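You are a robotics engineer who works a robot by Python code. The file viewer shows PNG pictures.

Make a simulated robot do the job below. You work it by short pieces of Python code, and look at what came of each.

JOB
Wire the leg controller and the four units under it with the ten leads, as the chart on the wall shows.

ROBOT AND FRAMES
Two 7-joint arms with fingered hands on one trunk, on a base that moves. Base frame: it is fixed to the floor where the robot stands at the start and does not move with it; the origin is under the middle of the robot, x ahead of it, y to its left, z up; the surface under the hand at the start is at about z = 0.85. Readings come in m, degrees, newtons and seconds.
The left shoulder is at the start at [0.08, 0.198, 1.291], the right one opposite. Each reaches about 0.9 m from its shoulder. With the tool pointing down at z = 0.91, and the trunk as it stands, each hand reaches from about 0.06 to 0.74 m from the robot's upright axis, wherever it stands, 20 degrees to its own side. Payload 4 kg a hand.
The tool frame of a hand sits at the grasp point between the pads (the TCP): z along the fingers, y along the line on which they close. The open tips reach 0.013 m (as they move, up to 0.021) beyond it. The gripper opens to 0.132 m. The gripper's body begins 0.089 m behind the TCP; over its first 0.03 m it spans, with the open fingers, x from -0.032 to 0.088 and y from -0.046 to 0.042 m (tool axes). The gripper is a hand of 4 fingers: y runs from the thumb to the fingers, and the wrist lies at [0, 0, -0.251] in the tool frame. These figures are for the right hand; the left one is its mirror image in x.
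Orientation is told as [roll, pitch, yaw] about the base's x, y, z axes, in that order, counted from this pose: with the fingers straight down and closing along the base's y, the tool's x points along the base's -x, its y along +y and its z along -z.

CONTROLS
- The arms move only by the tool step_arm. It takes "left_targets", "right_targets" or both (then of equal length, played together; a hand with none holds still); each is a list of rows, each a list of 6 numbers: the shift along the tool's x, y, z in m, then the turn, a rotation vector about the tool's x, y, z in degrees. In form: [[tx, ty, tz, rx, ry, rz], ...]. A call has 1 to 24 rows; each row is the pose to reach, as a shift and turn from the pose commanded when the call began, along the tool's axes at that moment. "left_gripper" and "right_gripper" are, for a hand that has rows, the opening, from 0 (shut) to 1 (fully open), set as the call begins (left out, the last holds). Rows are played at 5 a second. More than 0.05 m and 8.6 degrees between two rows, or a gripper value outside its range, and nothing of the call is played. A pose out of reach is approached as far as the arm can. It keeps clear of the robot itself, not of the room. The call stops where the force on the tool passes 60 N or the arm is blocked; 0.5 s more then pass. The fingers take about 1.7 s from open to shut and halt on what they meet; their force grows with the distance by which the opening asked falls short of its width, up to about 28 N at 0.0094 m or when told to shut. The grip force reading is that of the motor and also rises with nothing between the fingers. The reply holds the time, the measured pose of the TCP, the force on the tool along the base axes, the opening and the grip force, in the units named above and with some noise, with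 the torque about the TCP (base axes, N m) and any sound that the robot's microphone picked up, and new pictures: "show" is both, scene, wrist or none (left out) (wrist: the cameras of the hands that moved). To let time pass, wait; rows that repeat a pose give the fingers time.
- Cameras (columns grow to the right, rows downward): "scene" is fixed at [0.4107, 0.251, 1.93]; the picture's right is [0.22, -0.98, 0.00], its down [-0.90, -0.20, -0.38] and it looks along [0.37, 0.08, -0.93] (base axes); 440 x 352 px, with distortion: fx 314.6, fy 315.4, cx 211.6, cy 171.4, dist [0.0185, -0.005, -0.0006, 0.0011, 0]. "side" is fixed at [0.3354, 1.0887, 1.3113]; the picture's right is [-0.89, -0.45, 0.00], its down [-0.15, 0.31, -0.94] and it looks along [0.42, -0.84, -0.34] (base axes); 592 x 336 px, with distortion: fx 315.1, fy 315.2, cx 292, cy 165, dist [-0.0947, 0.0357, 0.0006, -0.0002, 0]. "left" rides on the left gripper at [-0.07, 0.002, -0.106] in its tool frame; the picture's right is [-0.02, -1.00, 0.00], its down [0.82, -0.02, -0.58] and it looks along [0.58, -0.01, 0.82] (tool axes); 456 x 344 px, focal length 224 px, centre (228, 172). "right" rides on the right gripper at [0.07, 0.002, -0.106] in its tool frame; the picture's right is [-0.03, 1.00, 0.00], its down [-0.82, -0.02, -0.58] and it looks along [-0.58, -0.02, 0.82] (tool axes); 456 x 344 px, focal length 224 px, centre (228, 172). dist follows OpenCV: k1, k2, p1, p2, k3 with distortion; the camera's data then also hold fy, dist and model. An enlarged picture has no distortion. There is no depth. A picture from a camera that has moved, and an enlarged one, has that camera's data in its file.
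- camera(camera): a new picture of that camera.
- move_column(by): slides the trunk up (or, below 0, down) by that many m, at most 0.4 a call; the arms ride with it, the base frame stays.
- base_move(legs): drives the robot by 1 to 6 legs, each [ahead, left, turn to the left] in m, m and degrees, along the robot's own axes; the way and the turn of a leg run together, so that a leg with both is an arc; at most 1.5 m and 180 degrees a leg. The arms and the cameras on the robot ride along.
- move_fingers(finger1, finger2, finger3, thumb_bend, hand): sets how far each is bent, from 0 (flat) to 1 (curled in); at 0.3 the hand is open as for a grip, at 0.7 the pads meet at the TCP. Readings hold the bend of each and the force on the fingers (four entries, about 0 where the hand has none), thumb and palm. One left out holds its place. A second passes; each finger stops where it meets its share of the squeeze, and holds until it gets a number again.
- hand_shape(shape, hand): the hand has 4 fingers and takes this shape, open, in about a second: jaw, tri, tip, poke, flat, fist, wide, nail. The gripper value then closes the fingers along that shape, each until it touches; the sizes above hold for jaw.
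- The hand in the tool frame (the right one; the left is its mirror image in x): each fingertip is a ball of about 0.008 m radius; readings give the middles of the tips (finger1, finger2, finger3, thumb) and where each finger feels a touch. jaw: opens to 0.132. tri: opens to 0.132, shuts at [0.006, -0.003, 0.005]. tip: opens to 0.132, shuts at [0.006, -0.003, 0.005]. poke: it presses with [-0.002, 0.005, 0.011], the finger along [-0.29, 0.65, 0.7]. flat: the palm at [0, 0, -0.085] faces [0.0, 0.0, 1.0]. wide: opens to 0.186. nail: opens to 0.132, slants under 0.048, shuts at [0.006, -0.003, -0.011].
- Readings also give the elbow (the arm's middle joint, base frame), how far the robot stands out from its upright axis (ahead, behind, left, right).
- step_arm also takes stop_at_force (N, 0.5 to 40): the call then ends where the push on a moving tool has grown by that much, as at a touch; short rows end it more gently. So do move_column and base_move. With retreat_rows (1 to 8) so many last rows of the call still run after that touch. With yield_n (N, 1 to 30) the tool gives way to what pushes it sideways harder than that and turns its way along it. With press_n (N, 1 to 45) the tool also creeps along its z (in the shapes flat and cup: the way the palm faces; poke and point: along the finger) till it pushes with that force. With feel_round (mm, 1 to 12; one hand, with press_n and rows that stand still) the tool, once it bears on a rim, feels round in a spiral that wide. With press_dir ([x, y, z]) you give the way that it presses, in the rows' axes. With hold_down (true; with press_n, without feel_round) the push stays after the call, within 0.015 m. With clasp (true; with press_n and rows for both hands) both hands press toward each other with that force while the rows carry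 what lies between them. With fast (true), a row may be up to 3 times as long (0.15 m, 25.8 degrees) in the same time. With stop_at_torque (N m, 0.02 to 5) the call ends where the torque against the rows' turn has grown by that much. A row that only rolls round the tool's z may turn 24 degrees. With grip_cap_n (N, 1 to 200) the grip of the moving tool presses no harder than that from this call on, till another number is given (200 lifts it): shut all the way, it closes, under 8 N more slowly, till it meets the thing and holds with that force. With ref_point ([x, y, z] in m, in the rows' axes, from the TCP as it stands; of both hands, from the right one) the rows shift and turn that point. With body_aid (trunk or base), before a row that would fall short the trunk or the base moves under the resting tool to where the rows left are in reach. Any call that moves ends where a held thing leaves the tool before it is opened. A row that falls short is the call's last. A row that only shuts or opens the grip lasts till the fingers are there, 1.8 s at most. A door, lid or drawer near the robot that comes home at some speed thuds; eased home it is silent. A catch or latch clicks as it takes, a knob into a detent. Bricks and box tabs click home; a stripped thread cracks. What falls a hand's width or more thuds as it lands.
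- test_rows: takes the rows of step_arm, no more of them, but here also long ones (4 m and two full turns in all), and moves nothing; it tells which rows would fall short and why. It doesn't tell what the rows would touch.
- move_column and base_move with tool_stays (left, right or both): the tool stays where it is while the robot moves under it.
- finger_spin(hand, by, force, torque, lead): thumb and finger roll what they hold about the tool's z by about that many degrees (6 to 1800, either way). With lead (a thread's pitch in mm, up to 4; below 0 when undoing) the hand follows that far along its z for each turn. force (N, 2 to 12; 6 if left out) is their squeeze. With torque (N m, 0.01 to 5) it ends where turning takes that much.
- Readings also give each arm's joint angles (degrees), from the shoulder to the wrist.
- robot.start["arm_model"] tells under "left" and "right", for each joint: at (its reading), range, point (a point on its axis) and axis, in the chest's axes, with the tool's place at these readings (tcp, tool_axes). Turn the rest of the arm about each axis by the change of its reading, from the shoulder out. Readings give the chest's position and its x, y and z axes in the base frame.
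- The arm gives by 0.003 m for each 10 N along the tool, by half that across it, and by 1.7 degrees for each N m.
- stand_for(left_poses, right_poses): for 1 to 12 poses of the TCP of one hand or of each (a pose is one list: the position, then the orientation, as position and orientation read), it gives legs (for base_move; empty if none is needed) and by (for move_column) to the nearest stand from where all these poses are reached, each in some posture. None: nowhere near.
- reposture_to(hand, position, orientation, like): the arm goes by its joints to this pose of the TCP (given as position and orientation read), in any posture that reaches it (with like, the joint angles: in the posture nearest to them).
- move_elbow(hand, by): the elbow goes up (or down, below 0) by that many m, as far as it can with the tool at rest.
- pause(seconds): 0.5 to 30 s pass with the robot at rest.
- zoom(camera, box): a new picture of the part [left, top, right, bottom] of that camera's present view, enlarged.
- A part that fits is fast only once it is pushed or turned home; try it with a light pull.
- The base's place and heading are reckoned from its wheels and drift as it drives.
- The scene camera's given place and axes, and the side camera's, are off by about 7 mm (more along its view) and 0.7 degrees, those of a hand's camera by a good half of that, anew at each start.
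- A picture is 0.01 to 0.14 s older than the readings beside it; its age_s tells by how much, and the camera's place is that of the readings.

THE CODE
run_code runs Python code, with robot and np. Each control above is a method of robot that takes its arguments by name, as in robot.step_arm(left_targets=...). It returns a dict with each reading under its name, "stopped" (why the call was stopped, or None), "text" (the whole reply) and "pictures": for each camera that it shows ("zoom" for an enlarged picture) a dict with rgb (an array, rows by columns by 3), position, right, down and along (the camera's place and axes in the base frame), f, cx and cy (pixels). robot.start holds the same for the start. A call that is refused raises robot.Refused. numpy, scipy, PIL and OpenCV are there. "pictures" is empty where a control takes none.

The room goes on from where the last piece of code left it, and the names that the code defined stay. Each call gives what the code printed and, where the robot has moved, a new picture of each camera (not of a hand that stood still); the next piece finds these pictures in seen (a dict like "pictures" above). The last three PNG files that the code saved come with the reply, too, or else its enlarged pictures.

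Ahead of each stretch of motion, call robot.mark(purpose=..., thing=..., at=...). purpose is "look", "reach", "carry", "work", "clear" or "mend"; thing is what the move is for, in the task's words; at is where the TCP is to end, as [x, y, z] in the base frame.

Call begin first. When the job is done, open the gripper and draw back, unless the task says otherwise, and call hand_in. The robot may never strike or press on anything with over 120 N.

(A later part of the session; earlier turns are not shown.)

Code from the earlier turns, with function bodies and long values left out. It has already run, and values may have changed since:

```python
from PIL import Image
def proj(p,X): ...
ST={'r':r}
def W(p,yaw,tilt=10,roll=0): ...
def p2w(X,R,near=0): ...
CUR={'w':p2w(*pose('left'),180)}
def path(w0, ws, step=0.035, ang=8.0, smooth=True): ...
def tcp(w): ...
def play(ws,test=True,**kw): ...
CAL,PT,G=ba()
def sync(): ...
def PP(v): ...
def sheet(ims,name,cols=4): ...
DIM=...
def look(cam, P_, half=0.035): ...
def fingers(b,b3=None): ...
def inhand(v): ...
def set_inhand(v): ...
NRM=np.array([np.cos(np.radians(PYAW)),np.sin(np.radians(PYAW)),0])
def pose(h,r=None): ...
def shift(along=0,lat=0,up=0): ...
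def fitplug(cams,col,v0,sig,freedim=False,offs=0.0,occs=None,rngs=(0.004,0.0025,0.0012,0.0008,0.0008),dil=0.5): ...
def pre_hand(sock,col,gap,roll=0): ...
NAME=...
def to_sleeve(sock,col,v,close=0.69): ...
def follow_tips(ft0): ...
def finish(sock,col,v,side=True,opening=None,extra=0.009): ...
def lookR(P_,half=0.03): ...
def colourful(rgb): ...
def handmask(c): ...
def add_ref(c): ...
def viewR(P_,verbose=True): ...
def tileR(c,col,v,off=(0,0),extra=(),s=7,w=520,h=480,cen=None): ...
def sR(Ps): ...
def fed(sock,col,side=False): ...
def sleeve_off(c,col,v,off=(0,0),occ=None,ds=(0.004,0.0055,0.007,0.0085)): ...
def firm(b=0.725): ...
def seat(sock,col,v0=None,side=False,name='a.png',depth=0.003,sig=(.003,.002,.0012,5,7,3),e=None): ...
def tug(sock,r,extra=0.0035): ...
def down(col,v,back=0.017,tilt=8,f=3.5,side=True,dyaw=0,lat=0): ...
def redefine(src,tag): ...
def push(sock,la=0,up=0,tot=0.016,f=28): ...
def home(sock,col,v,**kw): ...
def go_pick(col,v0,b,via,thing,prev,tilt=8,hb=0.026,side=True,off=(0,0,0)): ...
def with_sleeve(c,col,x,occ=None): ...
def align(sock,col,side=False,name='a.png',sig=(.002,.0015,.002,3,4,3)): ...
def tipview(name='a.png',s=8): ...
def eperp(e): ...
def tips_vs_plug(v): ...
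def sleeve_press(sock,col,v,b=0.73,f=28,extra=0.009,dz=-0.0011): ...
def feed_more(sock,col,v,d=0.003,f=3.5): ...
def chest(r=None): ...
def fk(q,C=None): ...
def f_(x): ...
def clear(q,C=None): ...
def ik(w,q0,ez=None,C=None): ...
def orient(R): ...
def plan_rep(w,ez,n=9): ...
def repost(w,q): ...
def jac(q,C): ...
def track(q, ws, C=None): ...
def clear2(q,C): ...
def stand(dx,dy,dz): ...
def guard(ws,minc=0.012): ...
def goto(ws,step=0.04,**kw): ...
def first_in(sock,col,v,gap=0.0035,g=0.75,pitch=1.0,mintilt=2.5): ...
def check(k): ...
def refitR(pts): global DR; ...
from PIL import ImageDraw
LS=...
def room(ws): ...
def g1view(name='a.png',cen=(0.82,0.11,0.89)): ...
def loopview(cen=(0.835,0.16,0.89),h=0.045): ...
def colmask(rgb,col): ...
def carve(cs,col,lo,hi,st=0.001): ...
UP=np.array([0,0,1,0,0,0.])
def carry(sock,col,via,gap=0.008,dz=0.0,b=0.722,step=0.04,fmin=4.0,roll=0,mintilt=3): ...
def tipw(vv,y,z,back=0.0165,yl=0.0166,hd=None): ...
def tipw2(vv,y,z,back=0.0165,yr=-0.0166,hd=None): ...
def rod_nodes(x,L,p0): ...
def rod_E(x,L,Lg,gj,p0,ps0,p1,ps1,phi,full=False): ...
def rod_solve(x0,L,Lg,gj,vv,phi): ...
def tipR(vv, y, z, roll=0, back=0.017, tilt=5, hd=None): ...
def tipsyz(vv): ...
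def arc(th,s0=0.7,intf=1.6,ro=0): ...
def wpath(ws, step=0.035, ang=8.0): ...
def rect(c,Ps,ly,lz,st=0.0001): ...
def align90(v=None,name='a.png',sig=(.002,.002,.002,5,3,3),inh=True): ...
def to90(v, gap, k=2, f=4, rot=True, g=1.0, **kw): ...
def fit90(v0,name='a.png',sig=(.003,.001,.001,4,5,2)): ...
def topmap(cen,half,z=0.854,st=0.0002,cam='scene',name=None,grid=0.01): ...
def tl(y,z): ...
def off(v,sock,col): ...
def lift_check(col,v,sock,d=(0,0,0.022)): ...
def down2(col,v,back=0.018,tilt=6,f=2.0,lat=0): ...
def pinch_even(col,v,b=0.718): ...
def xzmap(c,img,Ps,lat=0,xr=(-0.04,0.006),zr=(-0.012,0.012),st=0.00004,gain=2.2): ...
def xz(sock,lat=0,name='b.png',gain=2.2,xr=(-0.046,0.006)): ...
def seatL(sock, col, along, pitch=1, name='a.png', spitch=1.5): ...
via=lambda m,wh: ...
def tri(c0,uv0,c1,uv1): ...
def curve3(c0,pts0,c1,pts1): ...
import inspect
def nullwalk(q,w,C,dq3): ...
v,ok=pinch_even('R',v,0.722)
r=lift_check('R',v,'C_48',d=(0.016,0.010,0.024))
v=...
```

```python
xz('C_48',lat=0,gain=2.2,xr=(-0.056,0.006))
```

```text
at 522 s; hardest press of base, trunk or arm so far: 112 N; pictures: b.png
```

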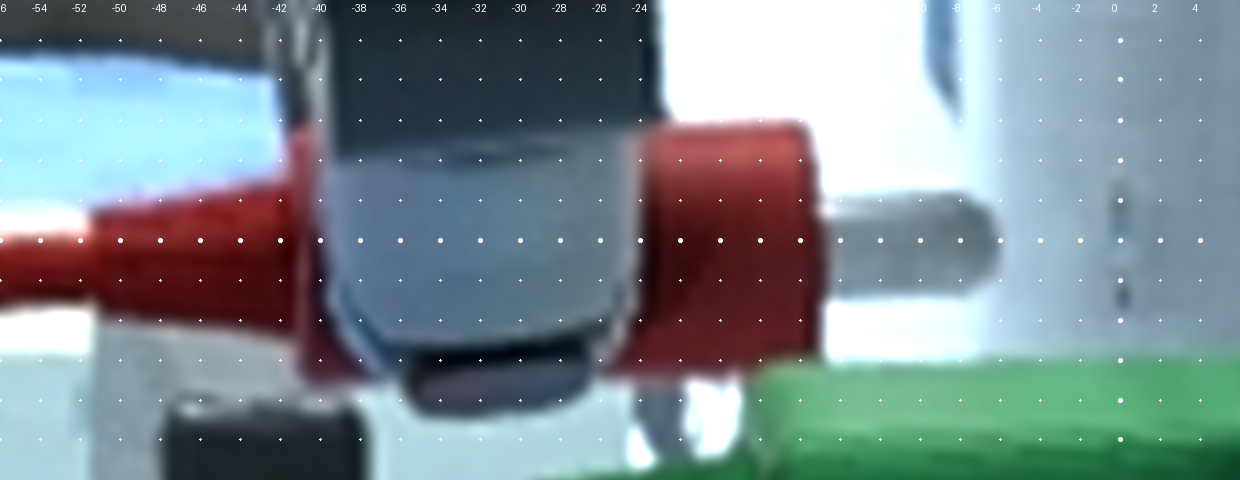

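```python
def setv(sock,col,al,la,up,yaw,pitch,roll=0):
    v=np.r_[0,0,0,yaw,pitch,roll].astype(float);v[:3]=PT[sock]+shift(al*1e-3,la*1e-3,up*1e-3)[:3]-PP(v)[1][:,0]*DIM[col]['nl'];return v
v=setv('C_48','R',-6.1,-0.3,-0.1,v[3],1.4);set_inhand(v+np.r_[CUR['e'],0,0,0])
m=sync();la=0.0003;up=0.0002
robot.mark(purpose='work',thing='plug into '+NAME['C_48'],at=tcp(m+shift(0.012,la,up)))
r=play([m+shift(d,la,up) for d in (0.003,0.0055,0.0075,0.009,0.0102,0.0112,0.012)],test=False,stop_at_force=3.8)
print(r['left_contact_force'],r['left_mean force'] if 'left_mean force' in r else '',r['left_finger forces'][1:3],r['left_touch'],((CUR['m']-m)[:3]*1e3).round(1))
xz('C_48',xr=(-0.056,0.006))
c0=look('left',PT['C_48']-NRM*0.012,0.026);Image.fromarray(c0['rgb']).save('a.png')
```

```text
STOPPED stopped in row 7 (left hand): the force on the tool changed by as much as was asked; the commanded pose now lies on the row's line, as far along as the tool got
[-2.4, -0.8, -0.2]  [5.0, 5.1] [None, [0.0177, 0.0058, 0.0071], [0.0188, -0.0054, 0.007], None] [ 8.5 -1.4 -1.2]
at 524 s; hardest press of base, trunk or arm so far: 112 N; pictures: scene, left, side, b.png, a.png
```

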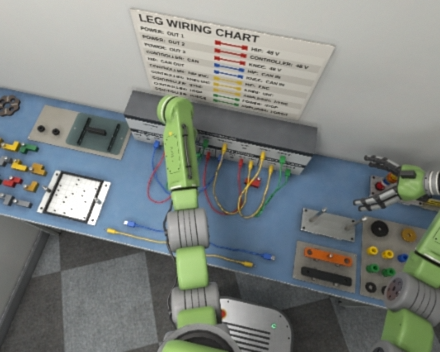

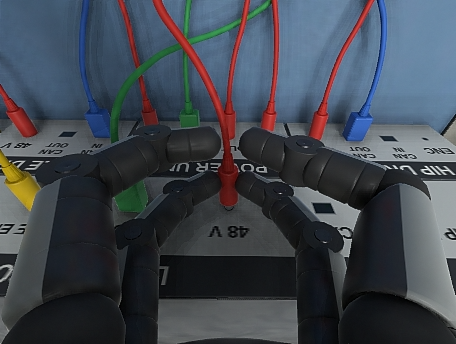

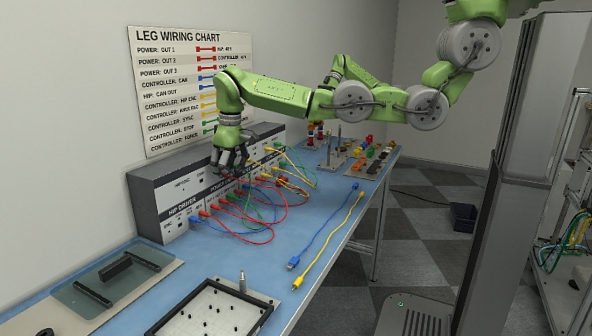

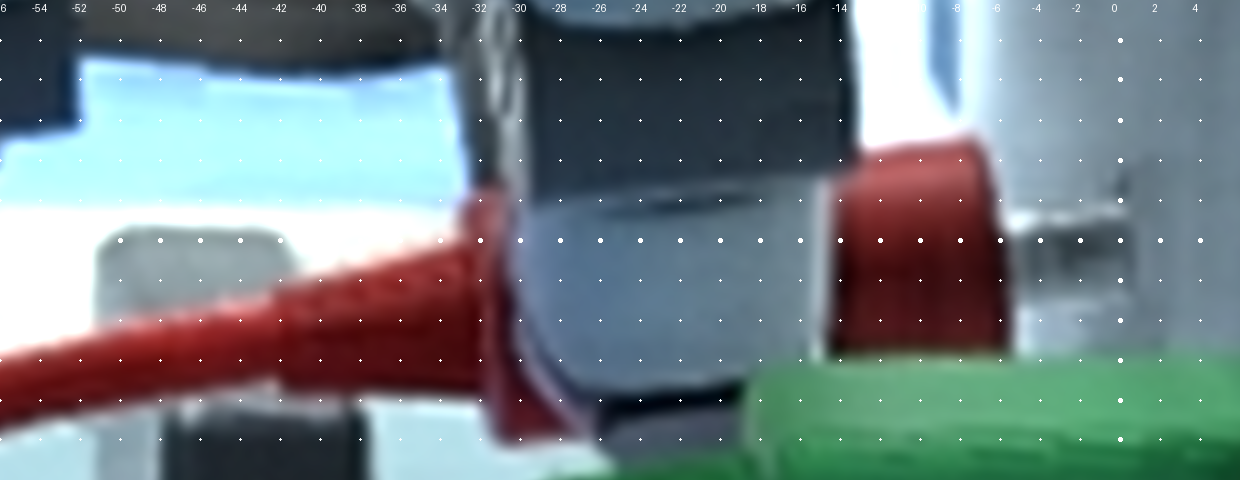

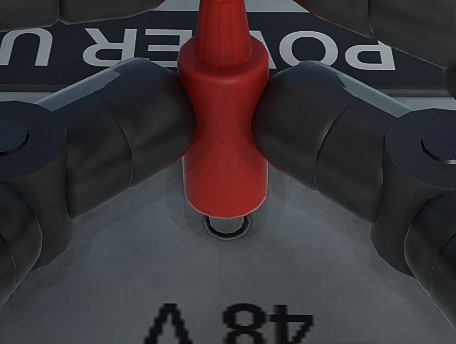

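```python
m=sync()
r=play([m+shift(0.0002,0.0004,0.0012),m+shift(0.0008,0.0007,0.0024),m+shift(0.0016,0.0007,0.0027),m+shift(0.0023,0.0007,0.0029)],test=False,stop_at_force=3.0)
print(r['left_contact_force'],r['left_finger forces'][1:3],r['left_touch'],((CUR['m']-m)[:3]*1e3).round(1))
xz('C_48',xr=(-0.056,0.006))
c0=look('left',PT['C_48']-NRM*0.012,0.026);Image.fromarray(c0['rgb']).save('a.png')
```

```text
[-3.0, 0.1, -0.8] [5.1, 4.9] [None, [0.0177, 0.0061, 0.0074], [0.0171, -0.0064, 0.0072], None] [1.5 0.4 4.5]
at 525 s; hardest press of base, trunk or arm so far: 112 N; pictures: scene, left, side, b.png, a.png
```

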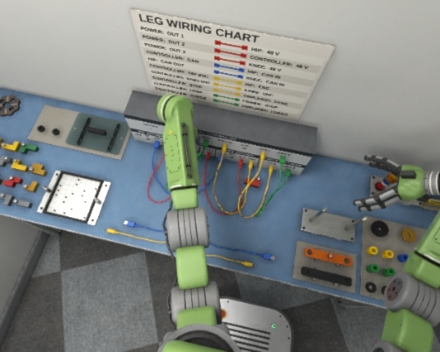

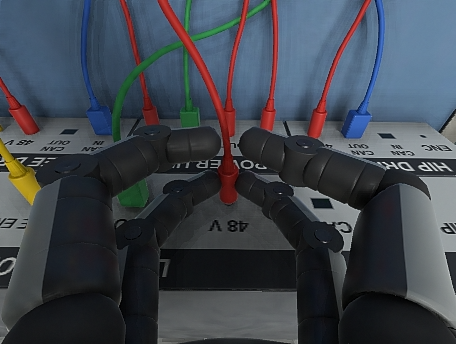

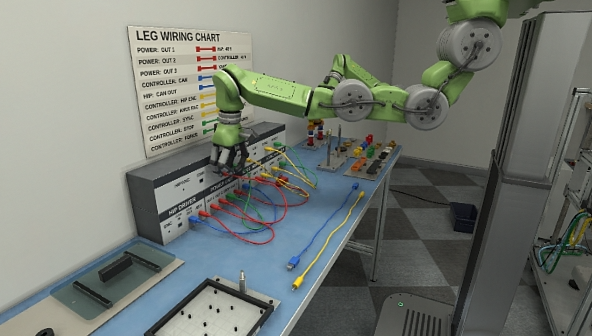

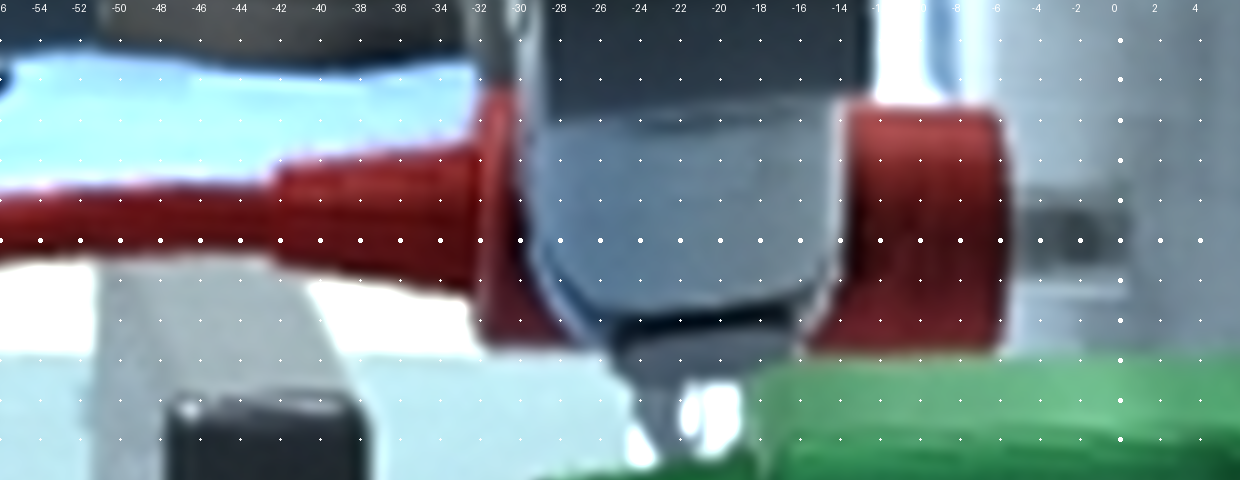

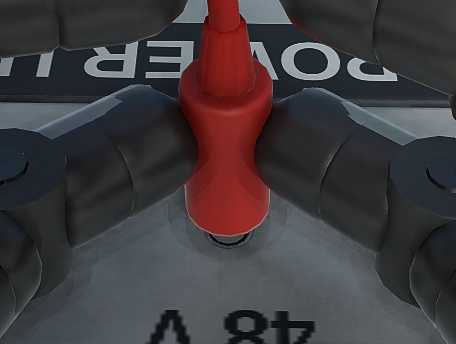

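```python
w0=CUR['w'].copy();m=p2w(*pose('left'),0)
r=play([w0+shift(0.0009,0,0),w0+shift(0.0018,0,0)],test=False,stop_at_force=2.5)
print(r['left_contact_force'],r['left_finger forces'][1:3],r['left_touch'],((CUR['m']-m)[:3]*1e3).round(1),[l for l in r['text'].split('\n') if 'heard' in l])
xz('C_48',xr=(-0.056,0.006))
```

```text
STOPPED stopped in row 2 (left hand): the held thing left the tool; the commanded pose is now the measured one
Traceback (most recent call last):
  File "code327", line 3, in <module>
    print(r['left_contact_force'],r['left_finger forces'][1:3],r['left_touch'],((CUR['m']-m)[:3]*1e3).round(1),[l for l in r['text'].split('\n') if 'heard' in l])
                                                               ~^^^^^^^^^^^^^^
KeyError: 'left_touch'
at 527 s; hardest press of base, trunk or arm so far: 112 N; pictures: scene, left, side
```

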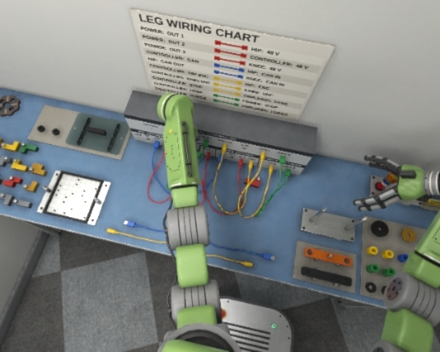

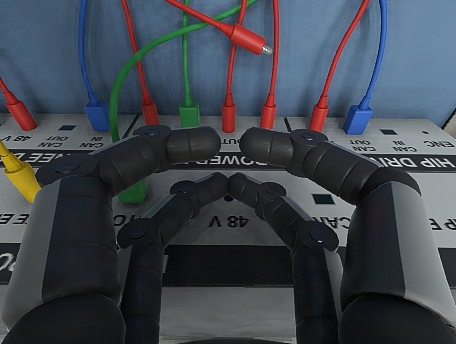

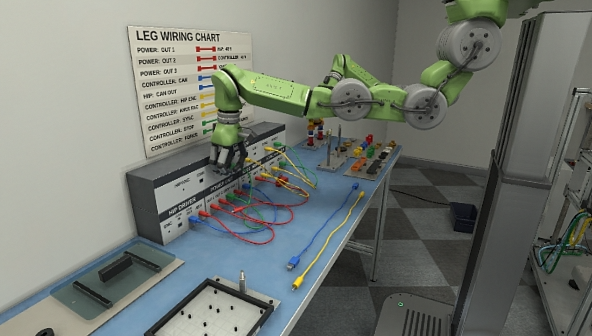

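```python
print(r['text'][:900])
cs=g1view('a.png',(0.83,0.42,0.90))
im,px_=topmap((0.74,0.38),0.2,st=0.0005,name='b.png',grid=0.04)
```

```text
clock: 526.5
left_position: [0.8708, 0.4208, 0.9791]
left_orientation: [0.1, 6.3, 178.5]
left_contact_force: [0.6, 0.4, -0.6]
left_ft_torque: [0.01, 0.02, 0.02]
left_opening: 0.0093
left_finger_force: 0.1
left_shape: fingers
left_bend: [0.73, 0.71, 0.71, 0.57]
left_finger forces: [0.0, 0.1, 0.0, 0.1, 0.0, 0.0]
left_fingertips: [[-0.0182, 0.0126, -0.0106], [0.0179, 0.0059, 0.0041], [0.0189, -0.0062, 0.004], [-0.0181, -0.012, -0.0109]]
left_joint angles: [19.3, 31.1, 50.6, 21.8, 43.6, -120.4, -69.6]
left_elbow: [0.5503, 0.3202, 1.1986]
right_position: [0.8177, -0.1394, 1.0723]
right_orientation: [0.2, -44.8, 79.7]
right_contact_force: [-0.3, 0.2, 0.2]
right_ft_torque: [-0.02, -0.01, 0.01]
right_opening: 0.1319
right_finger_force: 0.0
right_shape: jaw
right_bend: [0.3, 0.3, 0.3, 0.3]
right_finger forces: [0.1, 0.0, 0.0, 0.1, 0.0, 0.0]
right_fingertips: [[0.0175, 0.0742, 0.0049], [-0.0178, 0
at 527 s; hardest press of base, trunk or arm so far: 112 N; pictures: a.png, b.png
```

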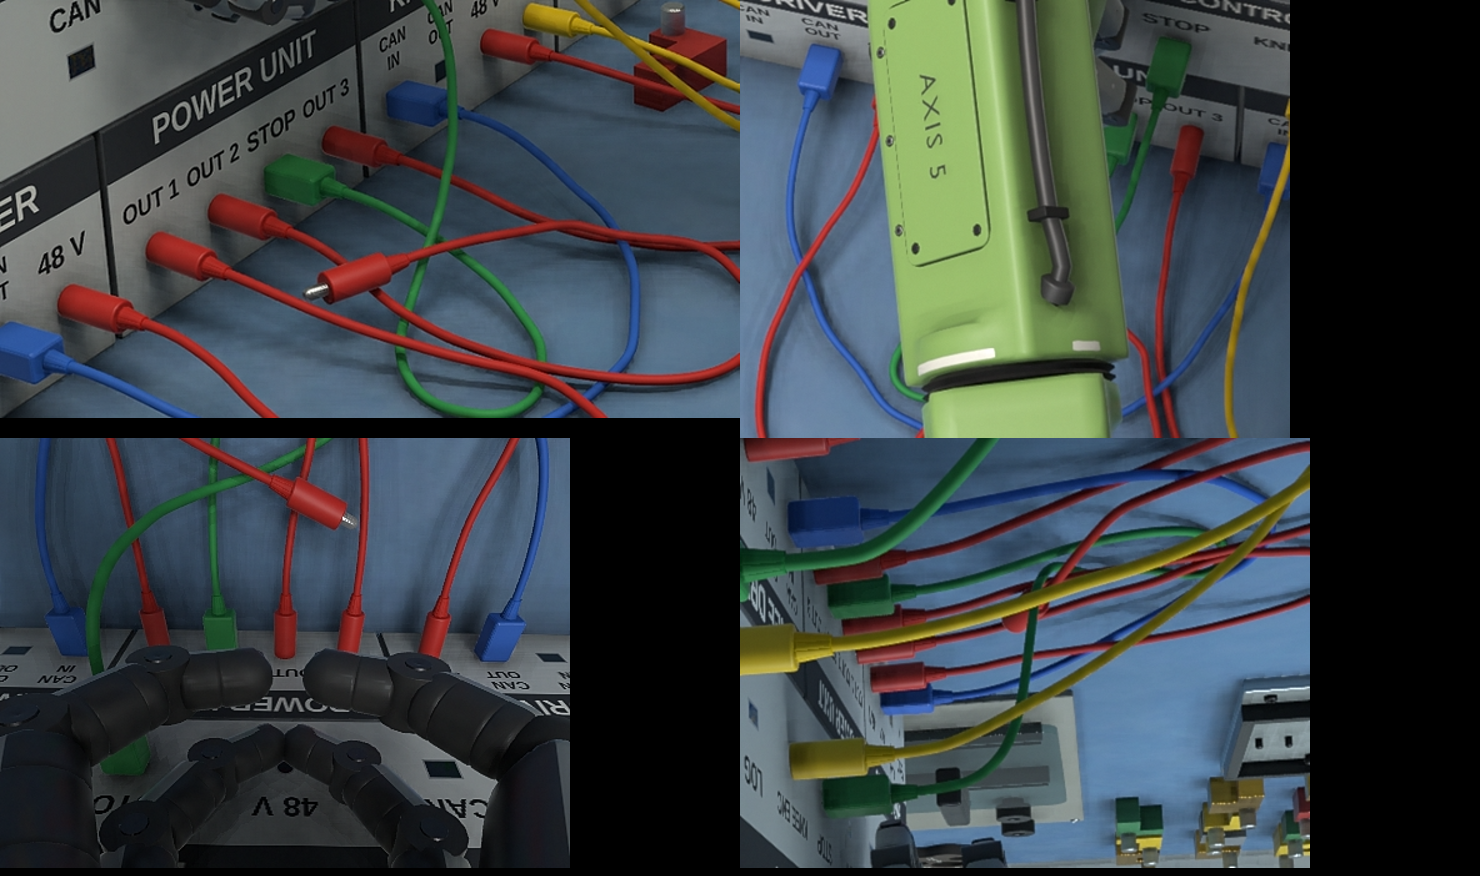

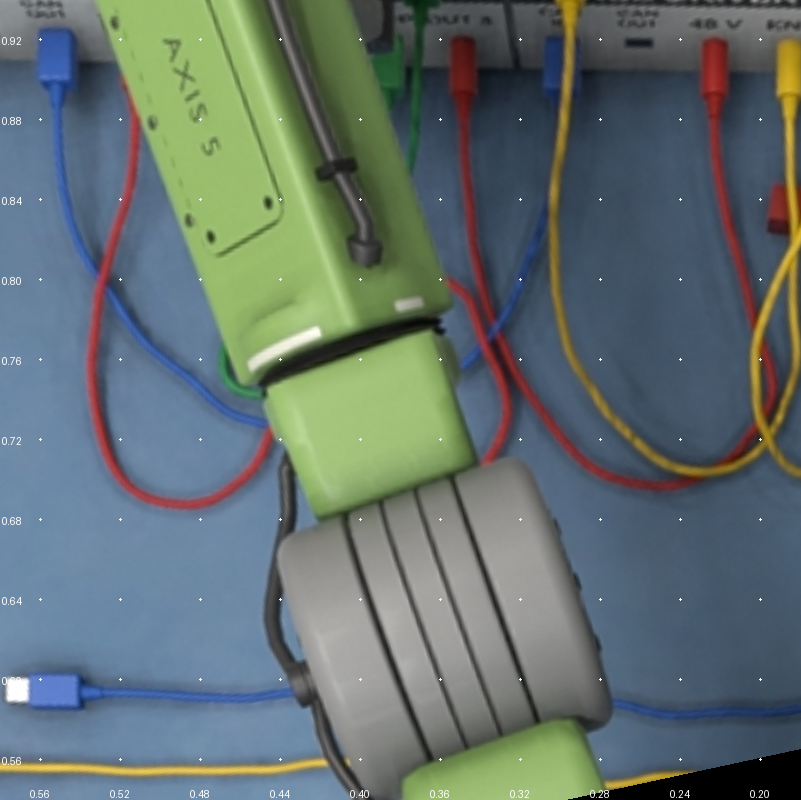

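```python
cen=np.array([0.825,0.415,0.885]);cS=look('side',cen,0.03);cL=look('left',cen,0.04);cR=lookR(cen,0.04)
big=lambda c,s=2:Image.fromarray(c['rgb']).resize((c['rgb'].shape[1]*s,c['rgb'].shape[0]*s),Image.BICUBIC)
big(cS).save('a.png');big(cL).save('b.png');big(cR).save('c.png')
f_,e_=tri(cs[0],np.array((328,288))/1.25,cs[2],np.array((338,516-438))/1.25);b_,e2=tri(cs[0],np.array((386,269))/1.25,cs[2],np.array((294,492-438))/1.25);print(f_,e_,b_,e2)
d=f_-b_;v0=np.r_[f_,np.degrees(np.arctan2(d[1],d[0])),np.degrees(np.arctan2(d[2],np.hypot(*d[:2]))),0];print(v0)
x,ne,me=fitplug([cS,cL],'R',v0,(.003,.003,.003,8,8,.01),False,[0.7,0.7],rngs=(0.004,0.0025,0.0015,0.0012));print(x,ne,me);vR=x[:6].copy()
```

```text
[0.8357 0.445  0.8752] 0.0012553854380959433 [0.825  0.4233 0.8757] 0.002968567550015071
[ 0.8357  0.445   0.8752 63.6462 -1.0724  0.    ]
[ 0.8363  0.4461  0.8758 65.8547 -0.7861 -0.      0.0838  0.2396 -0.      0.9955  0.2294  0.2728  0.4274] [78, 87] 0.11270329422087705
at 527 s; hardest press of base, trunk or arm so far: 112 N; pictures: a.png, b.png, c.png
```

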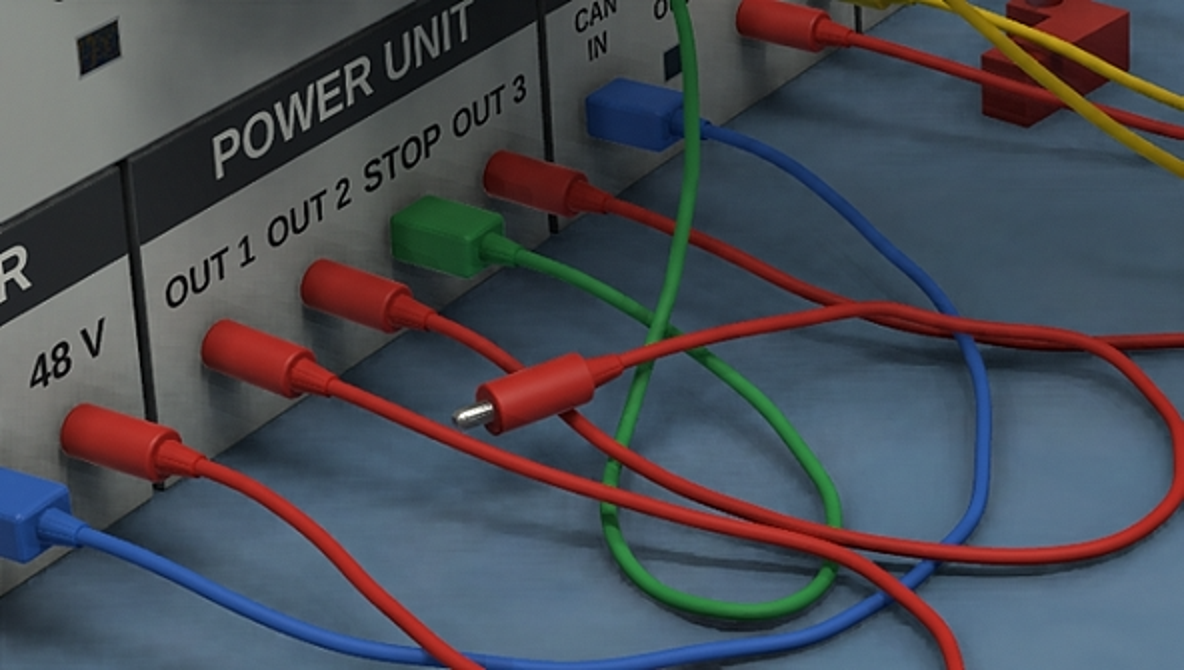

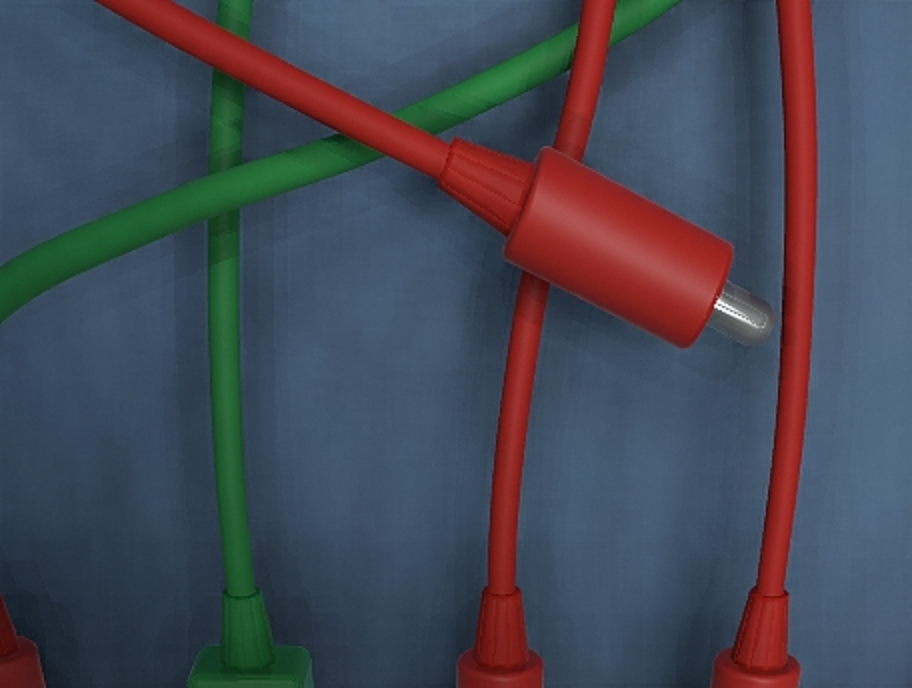

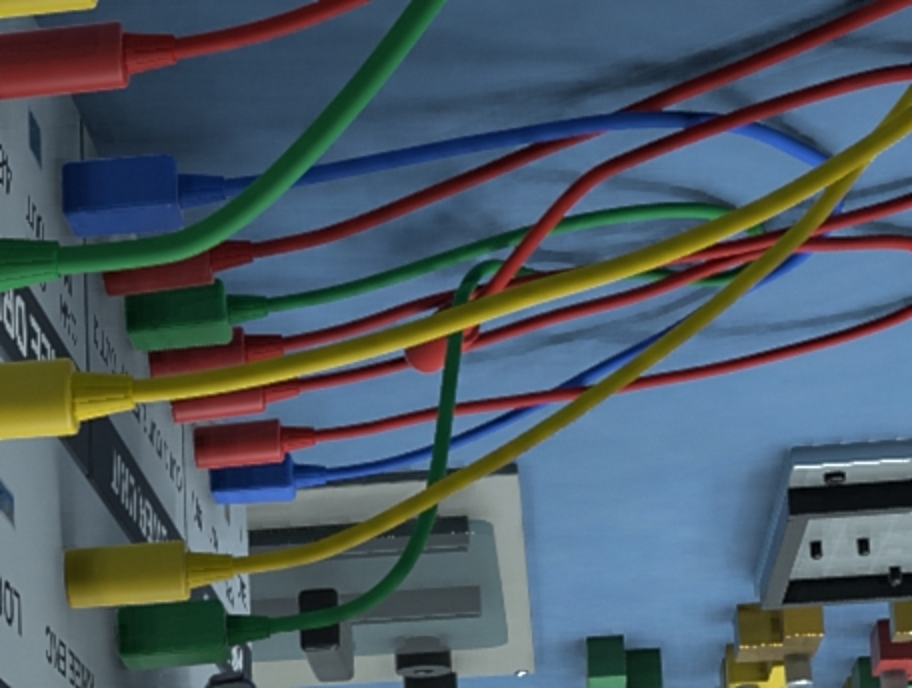

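```python
Rr=np.array([(490,295),(515,262),(540,230),(560,203),(580,182),(620,160),(700,130),(800,95),(900,72)])/2
Ss=np.array([(630,358),(700,340),(780,320),(860,306),(900,307),(960,325),(1040,332),(1100,345),(1150,390),(1180,460)])/2
C3=curve3(cR,Rr,cS,Ss)
d=np.diff(C3,axis=0);print(np.degrees(np.arctan2(-d[:,1],-d[:,0])).round(0),(np.cumsum(np.linalg.norm(d,axis=1))*1e3).round(0))
print(LS)
```

```text
[245.  147.5] [0.815 0.403 0.876] 0.1 [329. 175.]
[257.5 131. ] [0.808 0.386 0.874] 0.1 [361. 167.]
[270. 115.] [0.801 0.369 0.872] 0.1 [391. 160.]
[280.  101.5] [0.796 0.357 0.87 ] 0.1 [412. 155.]
[290.  91.] [0.791 0.348 0.869] 0.1 [429. 153.]
[310.  80.] [0.781 0.341 0.867] 0.1 [453. 154.]
[350.  65.] [0.763 0.336 0.864] 0.0 [489. 164.]
[400.   47.5] [0.74  0.326 0.862] 0.2 [537. 168.]
[450.  36.] [0.718 0.33  0.857] 0.0 [572. 190.]
[ 68.  67.  67.  60.  38.  14.  26. -12.] [ 19.  37.  51.  61.  73.  93. 117. 141.]
[((-0.078, 0, -0.122), 0.02), ((-0.05, 0, -0.125), 0.008), ((0.035, 0, -0.125), 0.018), ((-0.024, -0.035, -0.1), 0.012), ((-0.024, 0.035, -0.1), 0.012), ((0.024, -0.035, -0.1), 0.012), ((0.024, 0.035, -0.1), 0.012), ((-0.018, -0.05, -0.04), 0.011), ((-0.018, -0.04, -0.07), 0.011), ((-0.018, -0.035, -0.015), 0.011), ((-0.018, 0.05, -0.04), 0.011), ((-0.018, 0.04, -0.07), 0.011), ((-0.018, 0.035, -0.015), 0.011), ((0.018, -0.05, -0.04), 0.011), ((0.018, -0.04, -0.07), 0.011), ((0.018, -0.035, -0.015), 0.011), ((0.018, 0.05, -0.04), 0.011), ((0.018, 0.04, -0.07), 0.011), ((0.018, 0.035, -0.015), 0.011), ((0, 0, -0.125), 0.04), ((0, 0, -0.17), 0.033), ((0, 0, -0.21), 0.04), ((0, 0, -0.251), 0.05)]
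at 527 s; hardest press of base, trunk or arm so far: 112 N; pictures: none, as the robot has not moved
```

```python
robot.mark(purpose='mend',thing='fallen red lead: take its cord',at=tcp(W([0.801,0.369,0.872],48,6)))
fingers(0.665);m=sync();hov=W([0.800,0.368,0.908],48,6)
r=goto([W([0.83,0.408,0.99],8,6),W([0.799,0.372,0.98],45,6),hov],step=0.035);print(r['left_contact_force'],r.get('left_touch'))
cen=np.array([0.803,0.372,0.885]);cS=look('side',cen,0.04);cL=look('left',cen,0.05);cR=lookR(cen,0.05)
sheet([big(cS),big(cL),big(cR)],'a.png',2)
m=sync();print(m)
```

```text
column room min 99 mm at row 8/8, end q [  12.   -2.   75.   27.   35. -116.  -16.] max err 0.0
[0.0, -0.3, -0.2] None
[ 0.8     0.366   0.908  48.0352  6.0198  0.1599]
at 530 s; hardest press of base, trunk or arm so far: 112 N; pictures: scene, left, side
```

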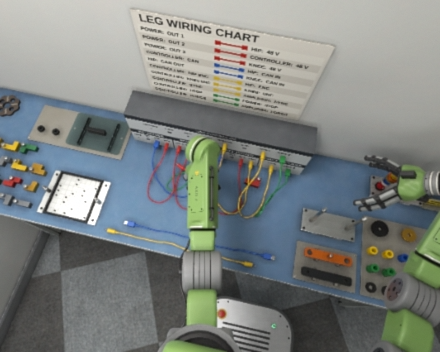

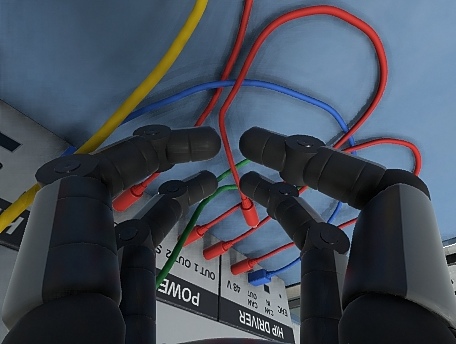

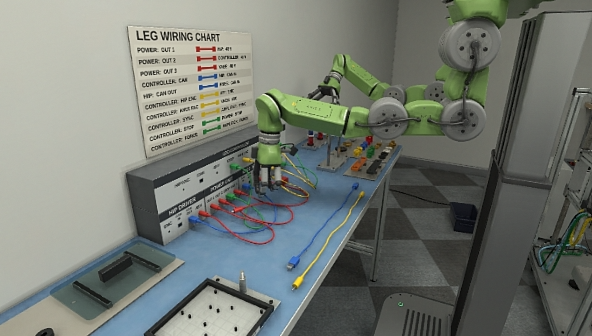

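```python
ims=[]
X,R=pose('left')
for c in (cS,cL,cR):
    im=Image.fromarray(c['rgb']).resize((c['rgb'].shape[1]*3//2,c['rgb'].shape[0]*3//2),Image.BICUBIC);d=ImageDraw.Draw(im)
    for p in C3:
        a_,b_=np.array(proj(c,p))*1.5;d.ellipse([a_-2,b_-2,a_+2,b_+2],fill='white')
    ims.append(im)
sheet(ims,'b.png',2)
```

```text
at 530 s; hardest press of base, trunk or arm so far: 112 N; pictures: b.png
```

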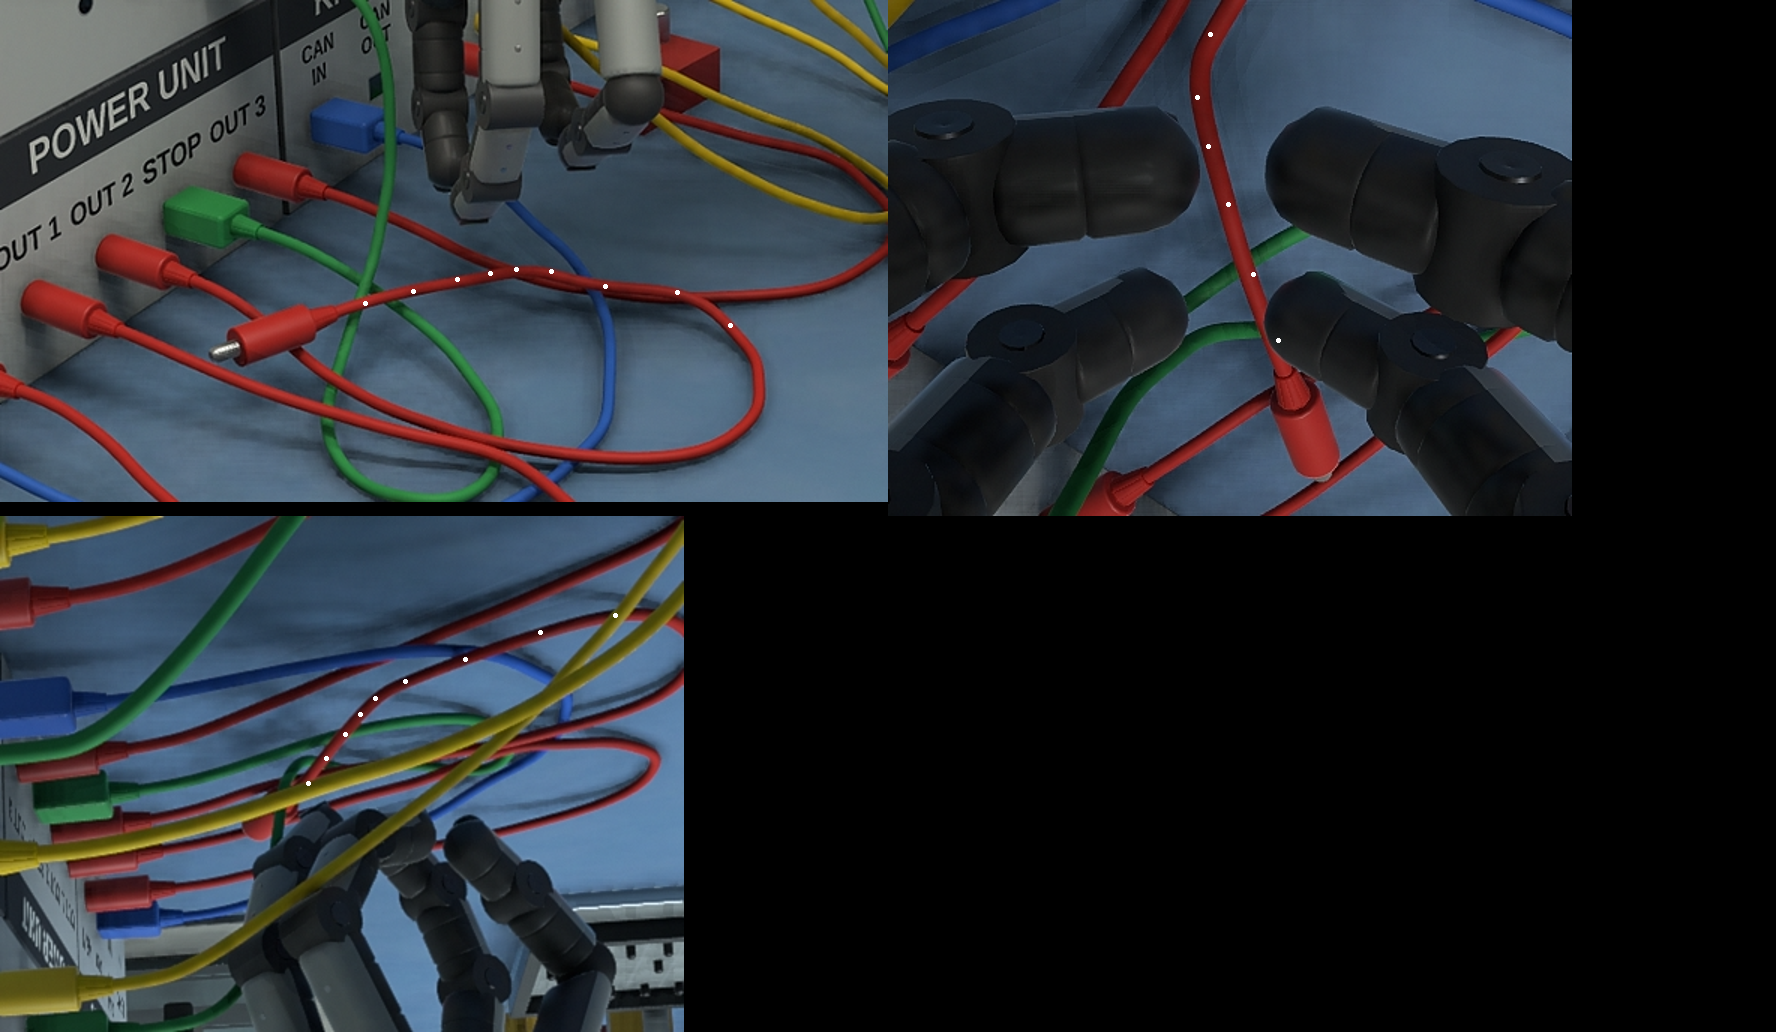

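```python
wp=W([0.8012,0.3688,0.8722],50,6)
r=play(path(m,[wp+UP*0.015,wp],step=0.016),test=False,stop_at_force=3);print(r['left_contact_force'],r.get('left_touch'),CUR['m'])
def tipsheet(P_,name='a.png',h=0.035):
    ims=[];X,R=pose('left');cs=[look('side',P_,h),look('left',P_,h),lookR(P_,h)]
    for c in cs:
        im=Image.fromarray(c['rgb']);d=ImageDraw.Draw(im)
        for k in (1,2):
            a_,b_=proj(c,X+R@np.array(ST['r']['left_fingertips'][k]));d.ellipse([a_-2,b_-2,a_+2,b_+2],fill='yellow')
        ims.append(im)
    sheet(ims,name);return cs
cs=tipsheet(wp[:3])
```

```text
[0.5, 0.1, 1.4] None [ 0.8009  0.3703  0.8727 49.6572  5.7863 -0.0588]
at 532 s; hardest press of base, trunk or arm so far: 112 N; pictures: scene, left, side, a.png
```

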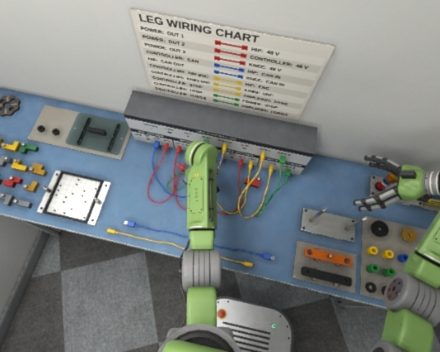

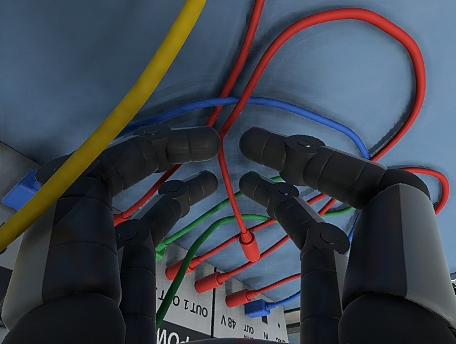

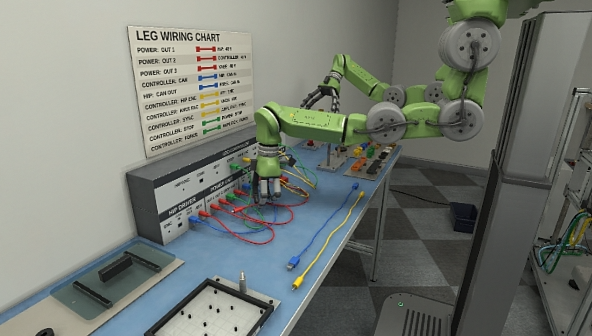

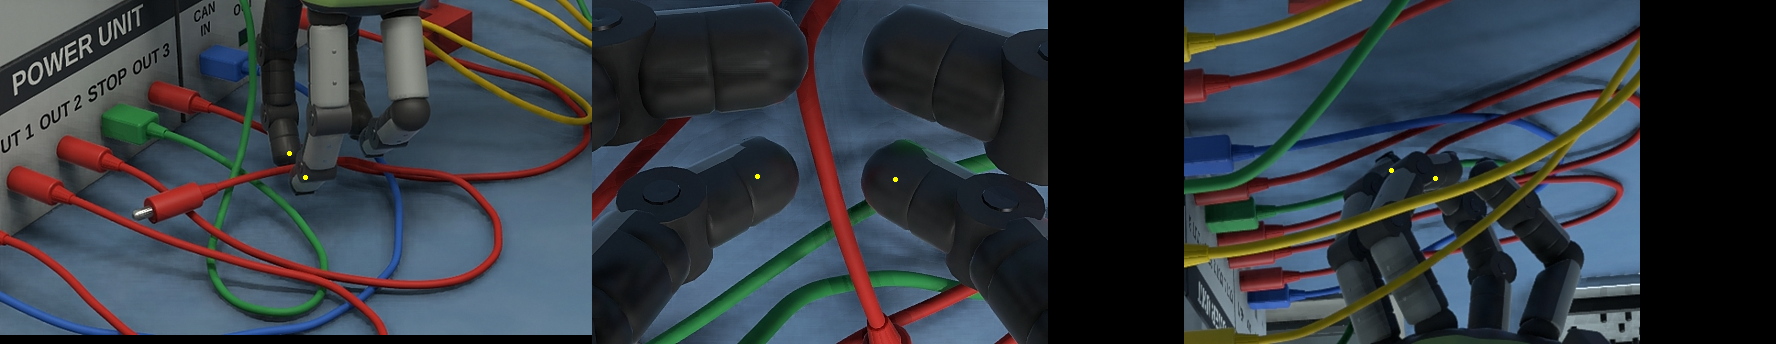

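```python
r=fingers(0.738);print(r['left_bend'],r['left_fingertips'][1:3],r['left_finger forces'])
ft=r['left_fingertips']
if ft[1][1]-ft[2][1]>0.016:
    m=sync();robot.mark(purpose='mend',thing='fallen red lead: lift its plug clear',at=tcp(m+UP*0.105))
    P=path(m,[m+UP*0.105],step=0.02);guard(P)
    r=play(P,test=False);print(r['left_contact_force'],r['left_bend'],r['left_fingertips'][1:3])
cs=g1view('a.png',(0.82,0.39,0.93))
```

```text
[0.73, 0.7, 0.7, 0.57] [[0.0183, 0.0087, 0.0036], [0.0185, -0.0087, 0.0031]] [0.0, 0.0, 0.1, 0.0, 0.1, 0.1]
column room min 103 mm at row 2/6, end q [  13.    1.   84.   21.   41. -127.   -9.] max err 0.0
[-0.4, -0.5, 0.9] [0.73, 0.7, 0.7, 0.57] [[0.0183, 0.0087, 0.0036], [0.0185, -0.0087, 0.0031]]
at 535 s; hardest press of base, trunk or arm so far: 112 N; pictures: scene, left, side, a.png
```

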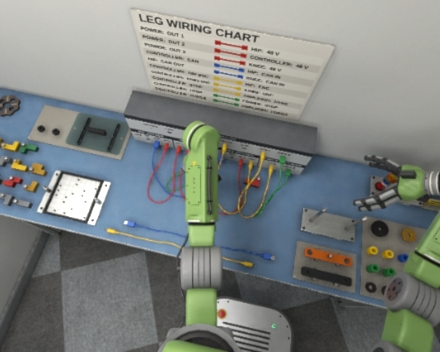

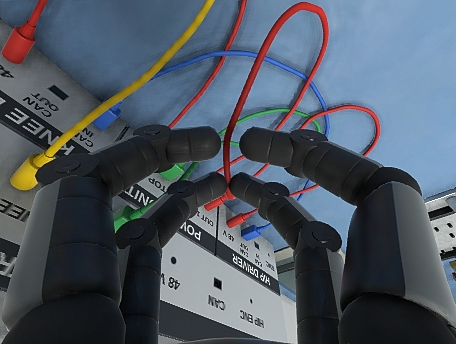

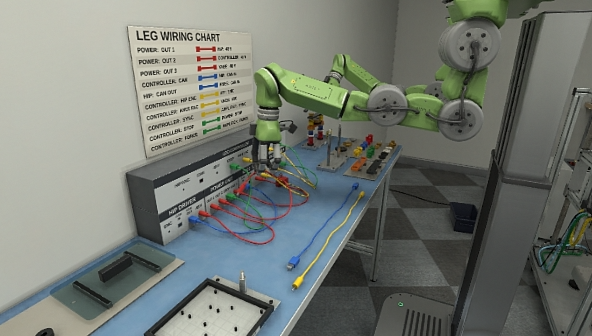

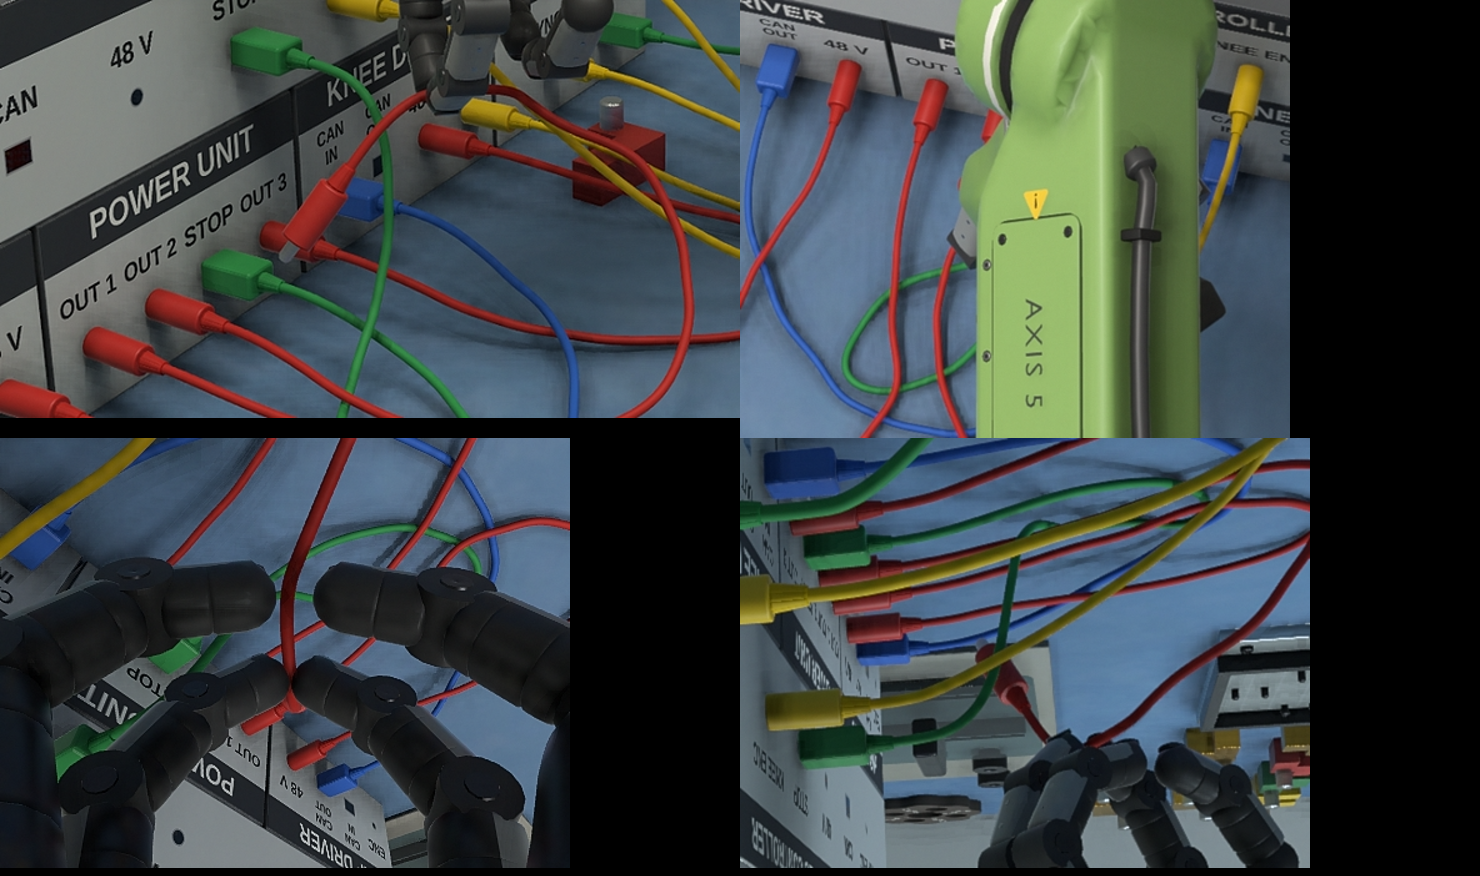

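```python
tip,e_=tri(cs[0],np.array((283,260))/1.25,cs[3],np.array((982-740,640-438))/1.25);m=sync();print(tip,e_,tip-m[:3])
q=np.array(ST['r']['left_joint angles'])
for dx in (0,-0.03,-0.05):
    C=chest();C=(C[0]+np.array([dx,0,0]),)+tuple(C[1:]);m0=m+[dx,0,0,0,0,0]
    vias=[W([0.75,0.355,0.978],30,6),W([0.725,0.30,0.972],-35,6),W([0.685,0.235,0.955],-80,6),W([0.652,0.18,0.93],-92,6),W([0.65,0.185,0.905],-92,6),W([0.65,0.205,0.868],-92,6)]
    P=path(m0,vias,step=0.03);wg=W([0.66,0.145,0.859],-70,6);P+=path(vias[-1],[wg+UP*0.028,wg],step=0.03);o=track(q,P,C);print(dx,[round(a[2]*1e3) for a in o],o[-1][0].round(0),round(max(a[1] for a in o),1),min(a[0][5] for a in o).round(0))
```

```text
[0.84   0.4216 0.9155] 0.0025078251875562904 [ 0.0399  0.0534 -0.0605]
0 [84, 66, 54, 47, 42, 38, 36, 35, 33, 32, 32, 30, 27, 24, 21, 16, 12, 16, 24, 20, 16, 22, 30, 38, 40] [  -8.  -35.   71.   67.   49. -125. -107.] 0.0 -146.0
-0.03 [95, 85, 78, 72, 68, 64, 62, 60, 59, 57, 56, 54, 51, 48, 44, 40, 34, 28, 28, 28, 30, 29, 32, 37, 40] [  -7.  -27.   69.   61.   49. -125. -108.] 0.0 -145.0
-0.05 [102, 98, 93, 89, 85, 82, 80, 78, 76, 75, 73, 71, 68, 65, 61, 57, 50, 42, 38, 39, 43, 40, 40, 42, 45] [  -7.  -22.   67.   57.   49. -124. -109.] 0.0 -144.0
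at 535 s; hardest press of base, trunk or arm so far: 112 N; pictures: none, as the robot has not moved
```

```python
for ro,ti in ((-7,6),(-7,2),(-10,2)):
    vias=[W([0.745,0.358,0.985],35,ti),W([0.718,0.32,0.985],-15,ti,ro*0.4),W([0.695,0.26,0.965],-68,ti+2,ro),W([0.66,0.20,0.938],-92,6,ro),W([0.65,0.18,0.925],-94,6,ro)]
    P=path(m,vias,step=0.03);o=track(q,P);print(ro,ti,[round(a[2]*1e3) for a in o],o[-1][0].round(0),round(max(a[1] for a in o),1),min(a[0][5] for a in o).round(0))
```

```text
-7 6 [77, 56, 46, 39, 35, 33, 31, 30, 31, 31, 33, 35, 37, 39, 39, 35, 29, 25, 28] [  -2.  -29.   82.   56.   75. -158. -112.] 0.1 -159.0
-7 2 [84, 69, 60, 53, 49, 46, 44, 42, 41, 41, 41, 43, 43, 42, 40, 36, 30, 27, 29] [  -2.  -28.   81.   57.   77. -160. -109.] 0.0 -161.0
-10 2 [84, 69, 60, 53, 49, 47, 45, 44, 44, 44, 46, 48, 50, 50, 48, 44, 37, 32, 32] [  -2.  -26.   83.   50.   79. -163. -107.] 0.0 -164.0
at 535 s; hardest press of base, trunk or arm so far: 112 N; pictures: none, as the robot has not moved
```

```python
ro,ti=-7,2;m=sync()
robot.mark(purpose='mend',thing='fallen red lead: lay its plug on the free bench',at=tcp(W([0.65,0.205,0.868],-94,6)))
r=goto([W([0.745,0.358,0.985],35,ti),W([0.718,0.32,0.985],-15,ti,ro*0.4),W([0.695,0.26,0.965],-68,ti+2,ro),W([0.66,0.20,0.94],-92,6,ro),W([0.65,0.182,0.928],-94,6,ro)],step=0.028)
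print(r['left_contact_force'],r['left_bend'],r['left_joint angles'],clear2(np.array(r['left_joint angles']),chest()))
import time;time.sleep(1.5)
cen=np.array([0.66,0.14,0.88]);c0=look('side',cen,0.06);c1=look('scene',cen,0.07);c2=look('left',cen,0.06)
sheet([Image.fromarray(c['rgb']) for c in (c0,c1,c2)],'a.png')
G=carve([c0,c1],'R',(0.61,0.08,0.855),(0.70,0.16,0.91));print(len(G),G.mean(0) if len(G) else None,G.min(0) if len(G) else None,G.max(0) if len(G) else None)
```

```text
column room min 26 mm at row 17/18, end q [  -1.  -28.   82.   57.   77. -160. -109.] max err 0.0
[0.2, 0.3, -0.8] [0.73, 0.7, 0.7, 0.57] [-1.3, -30.2, 84.8, 54.6, 73.4, -156.5, -112.9] 0.02584797689632715
7744 [0.6594 0.1426 0.8807] [0.651 0.128 0.858] [0.668 0.159 0.909]
at 540 s; hardest press of base, trunk or arm so far: 112 N; pictures: scene, left, side, a.png
```

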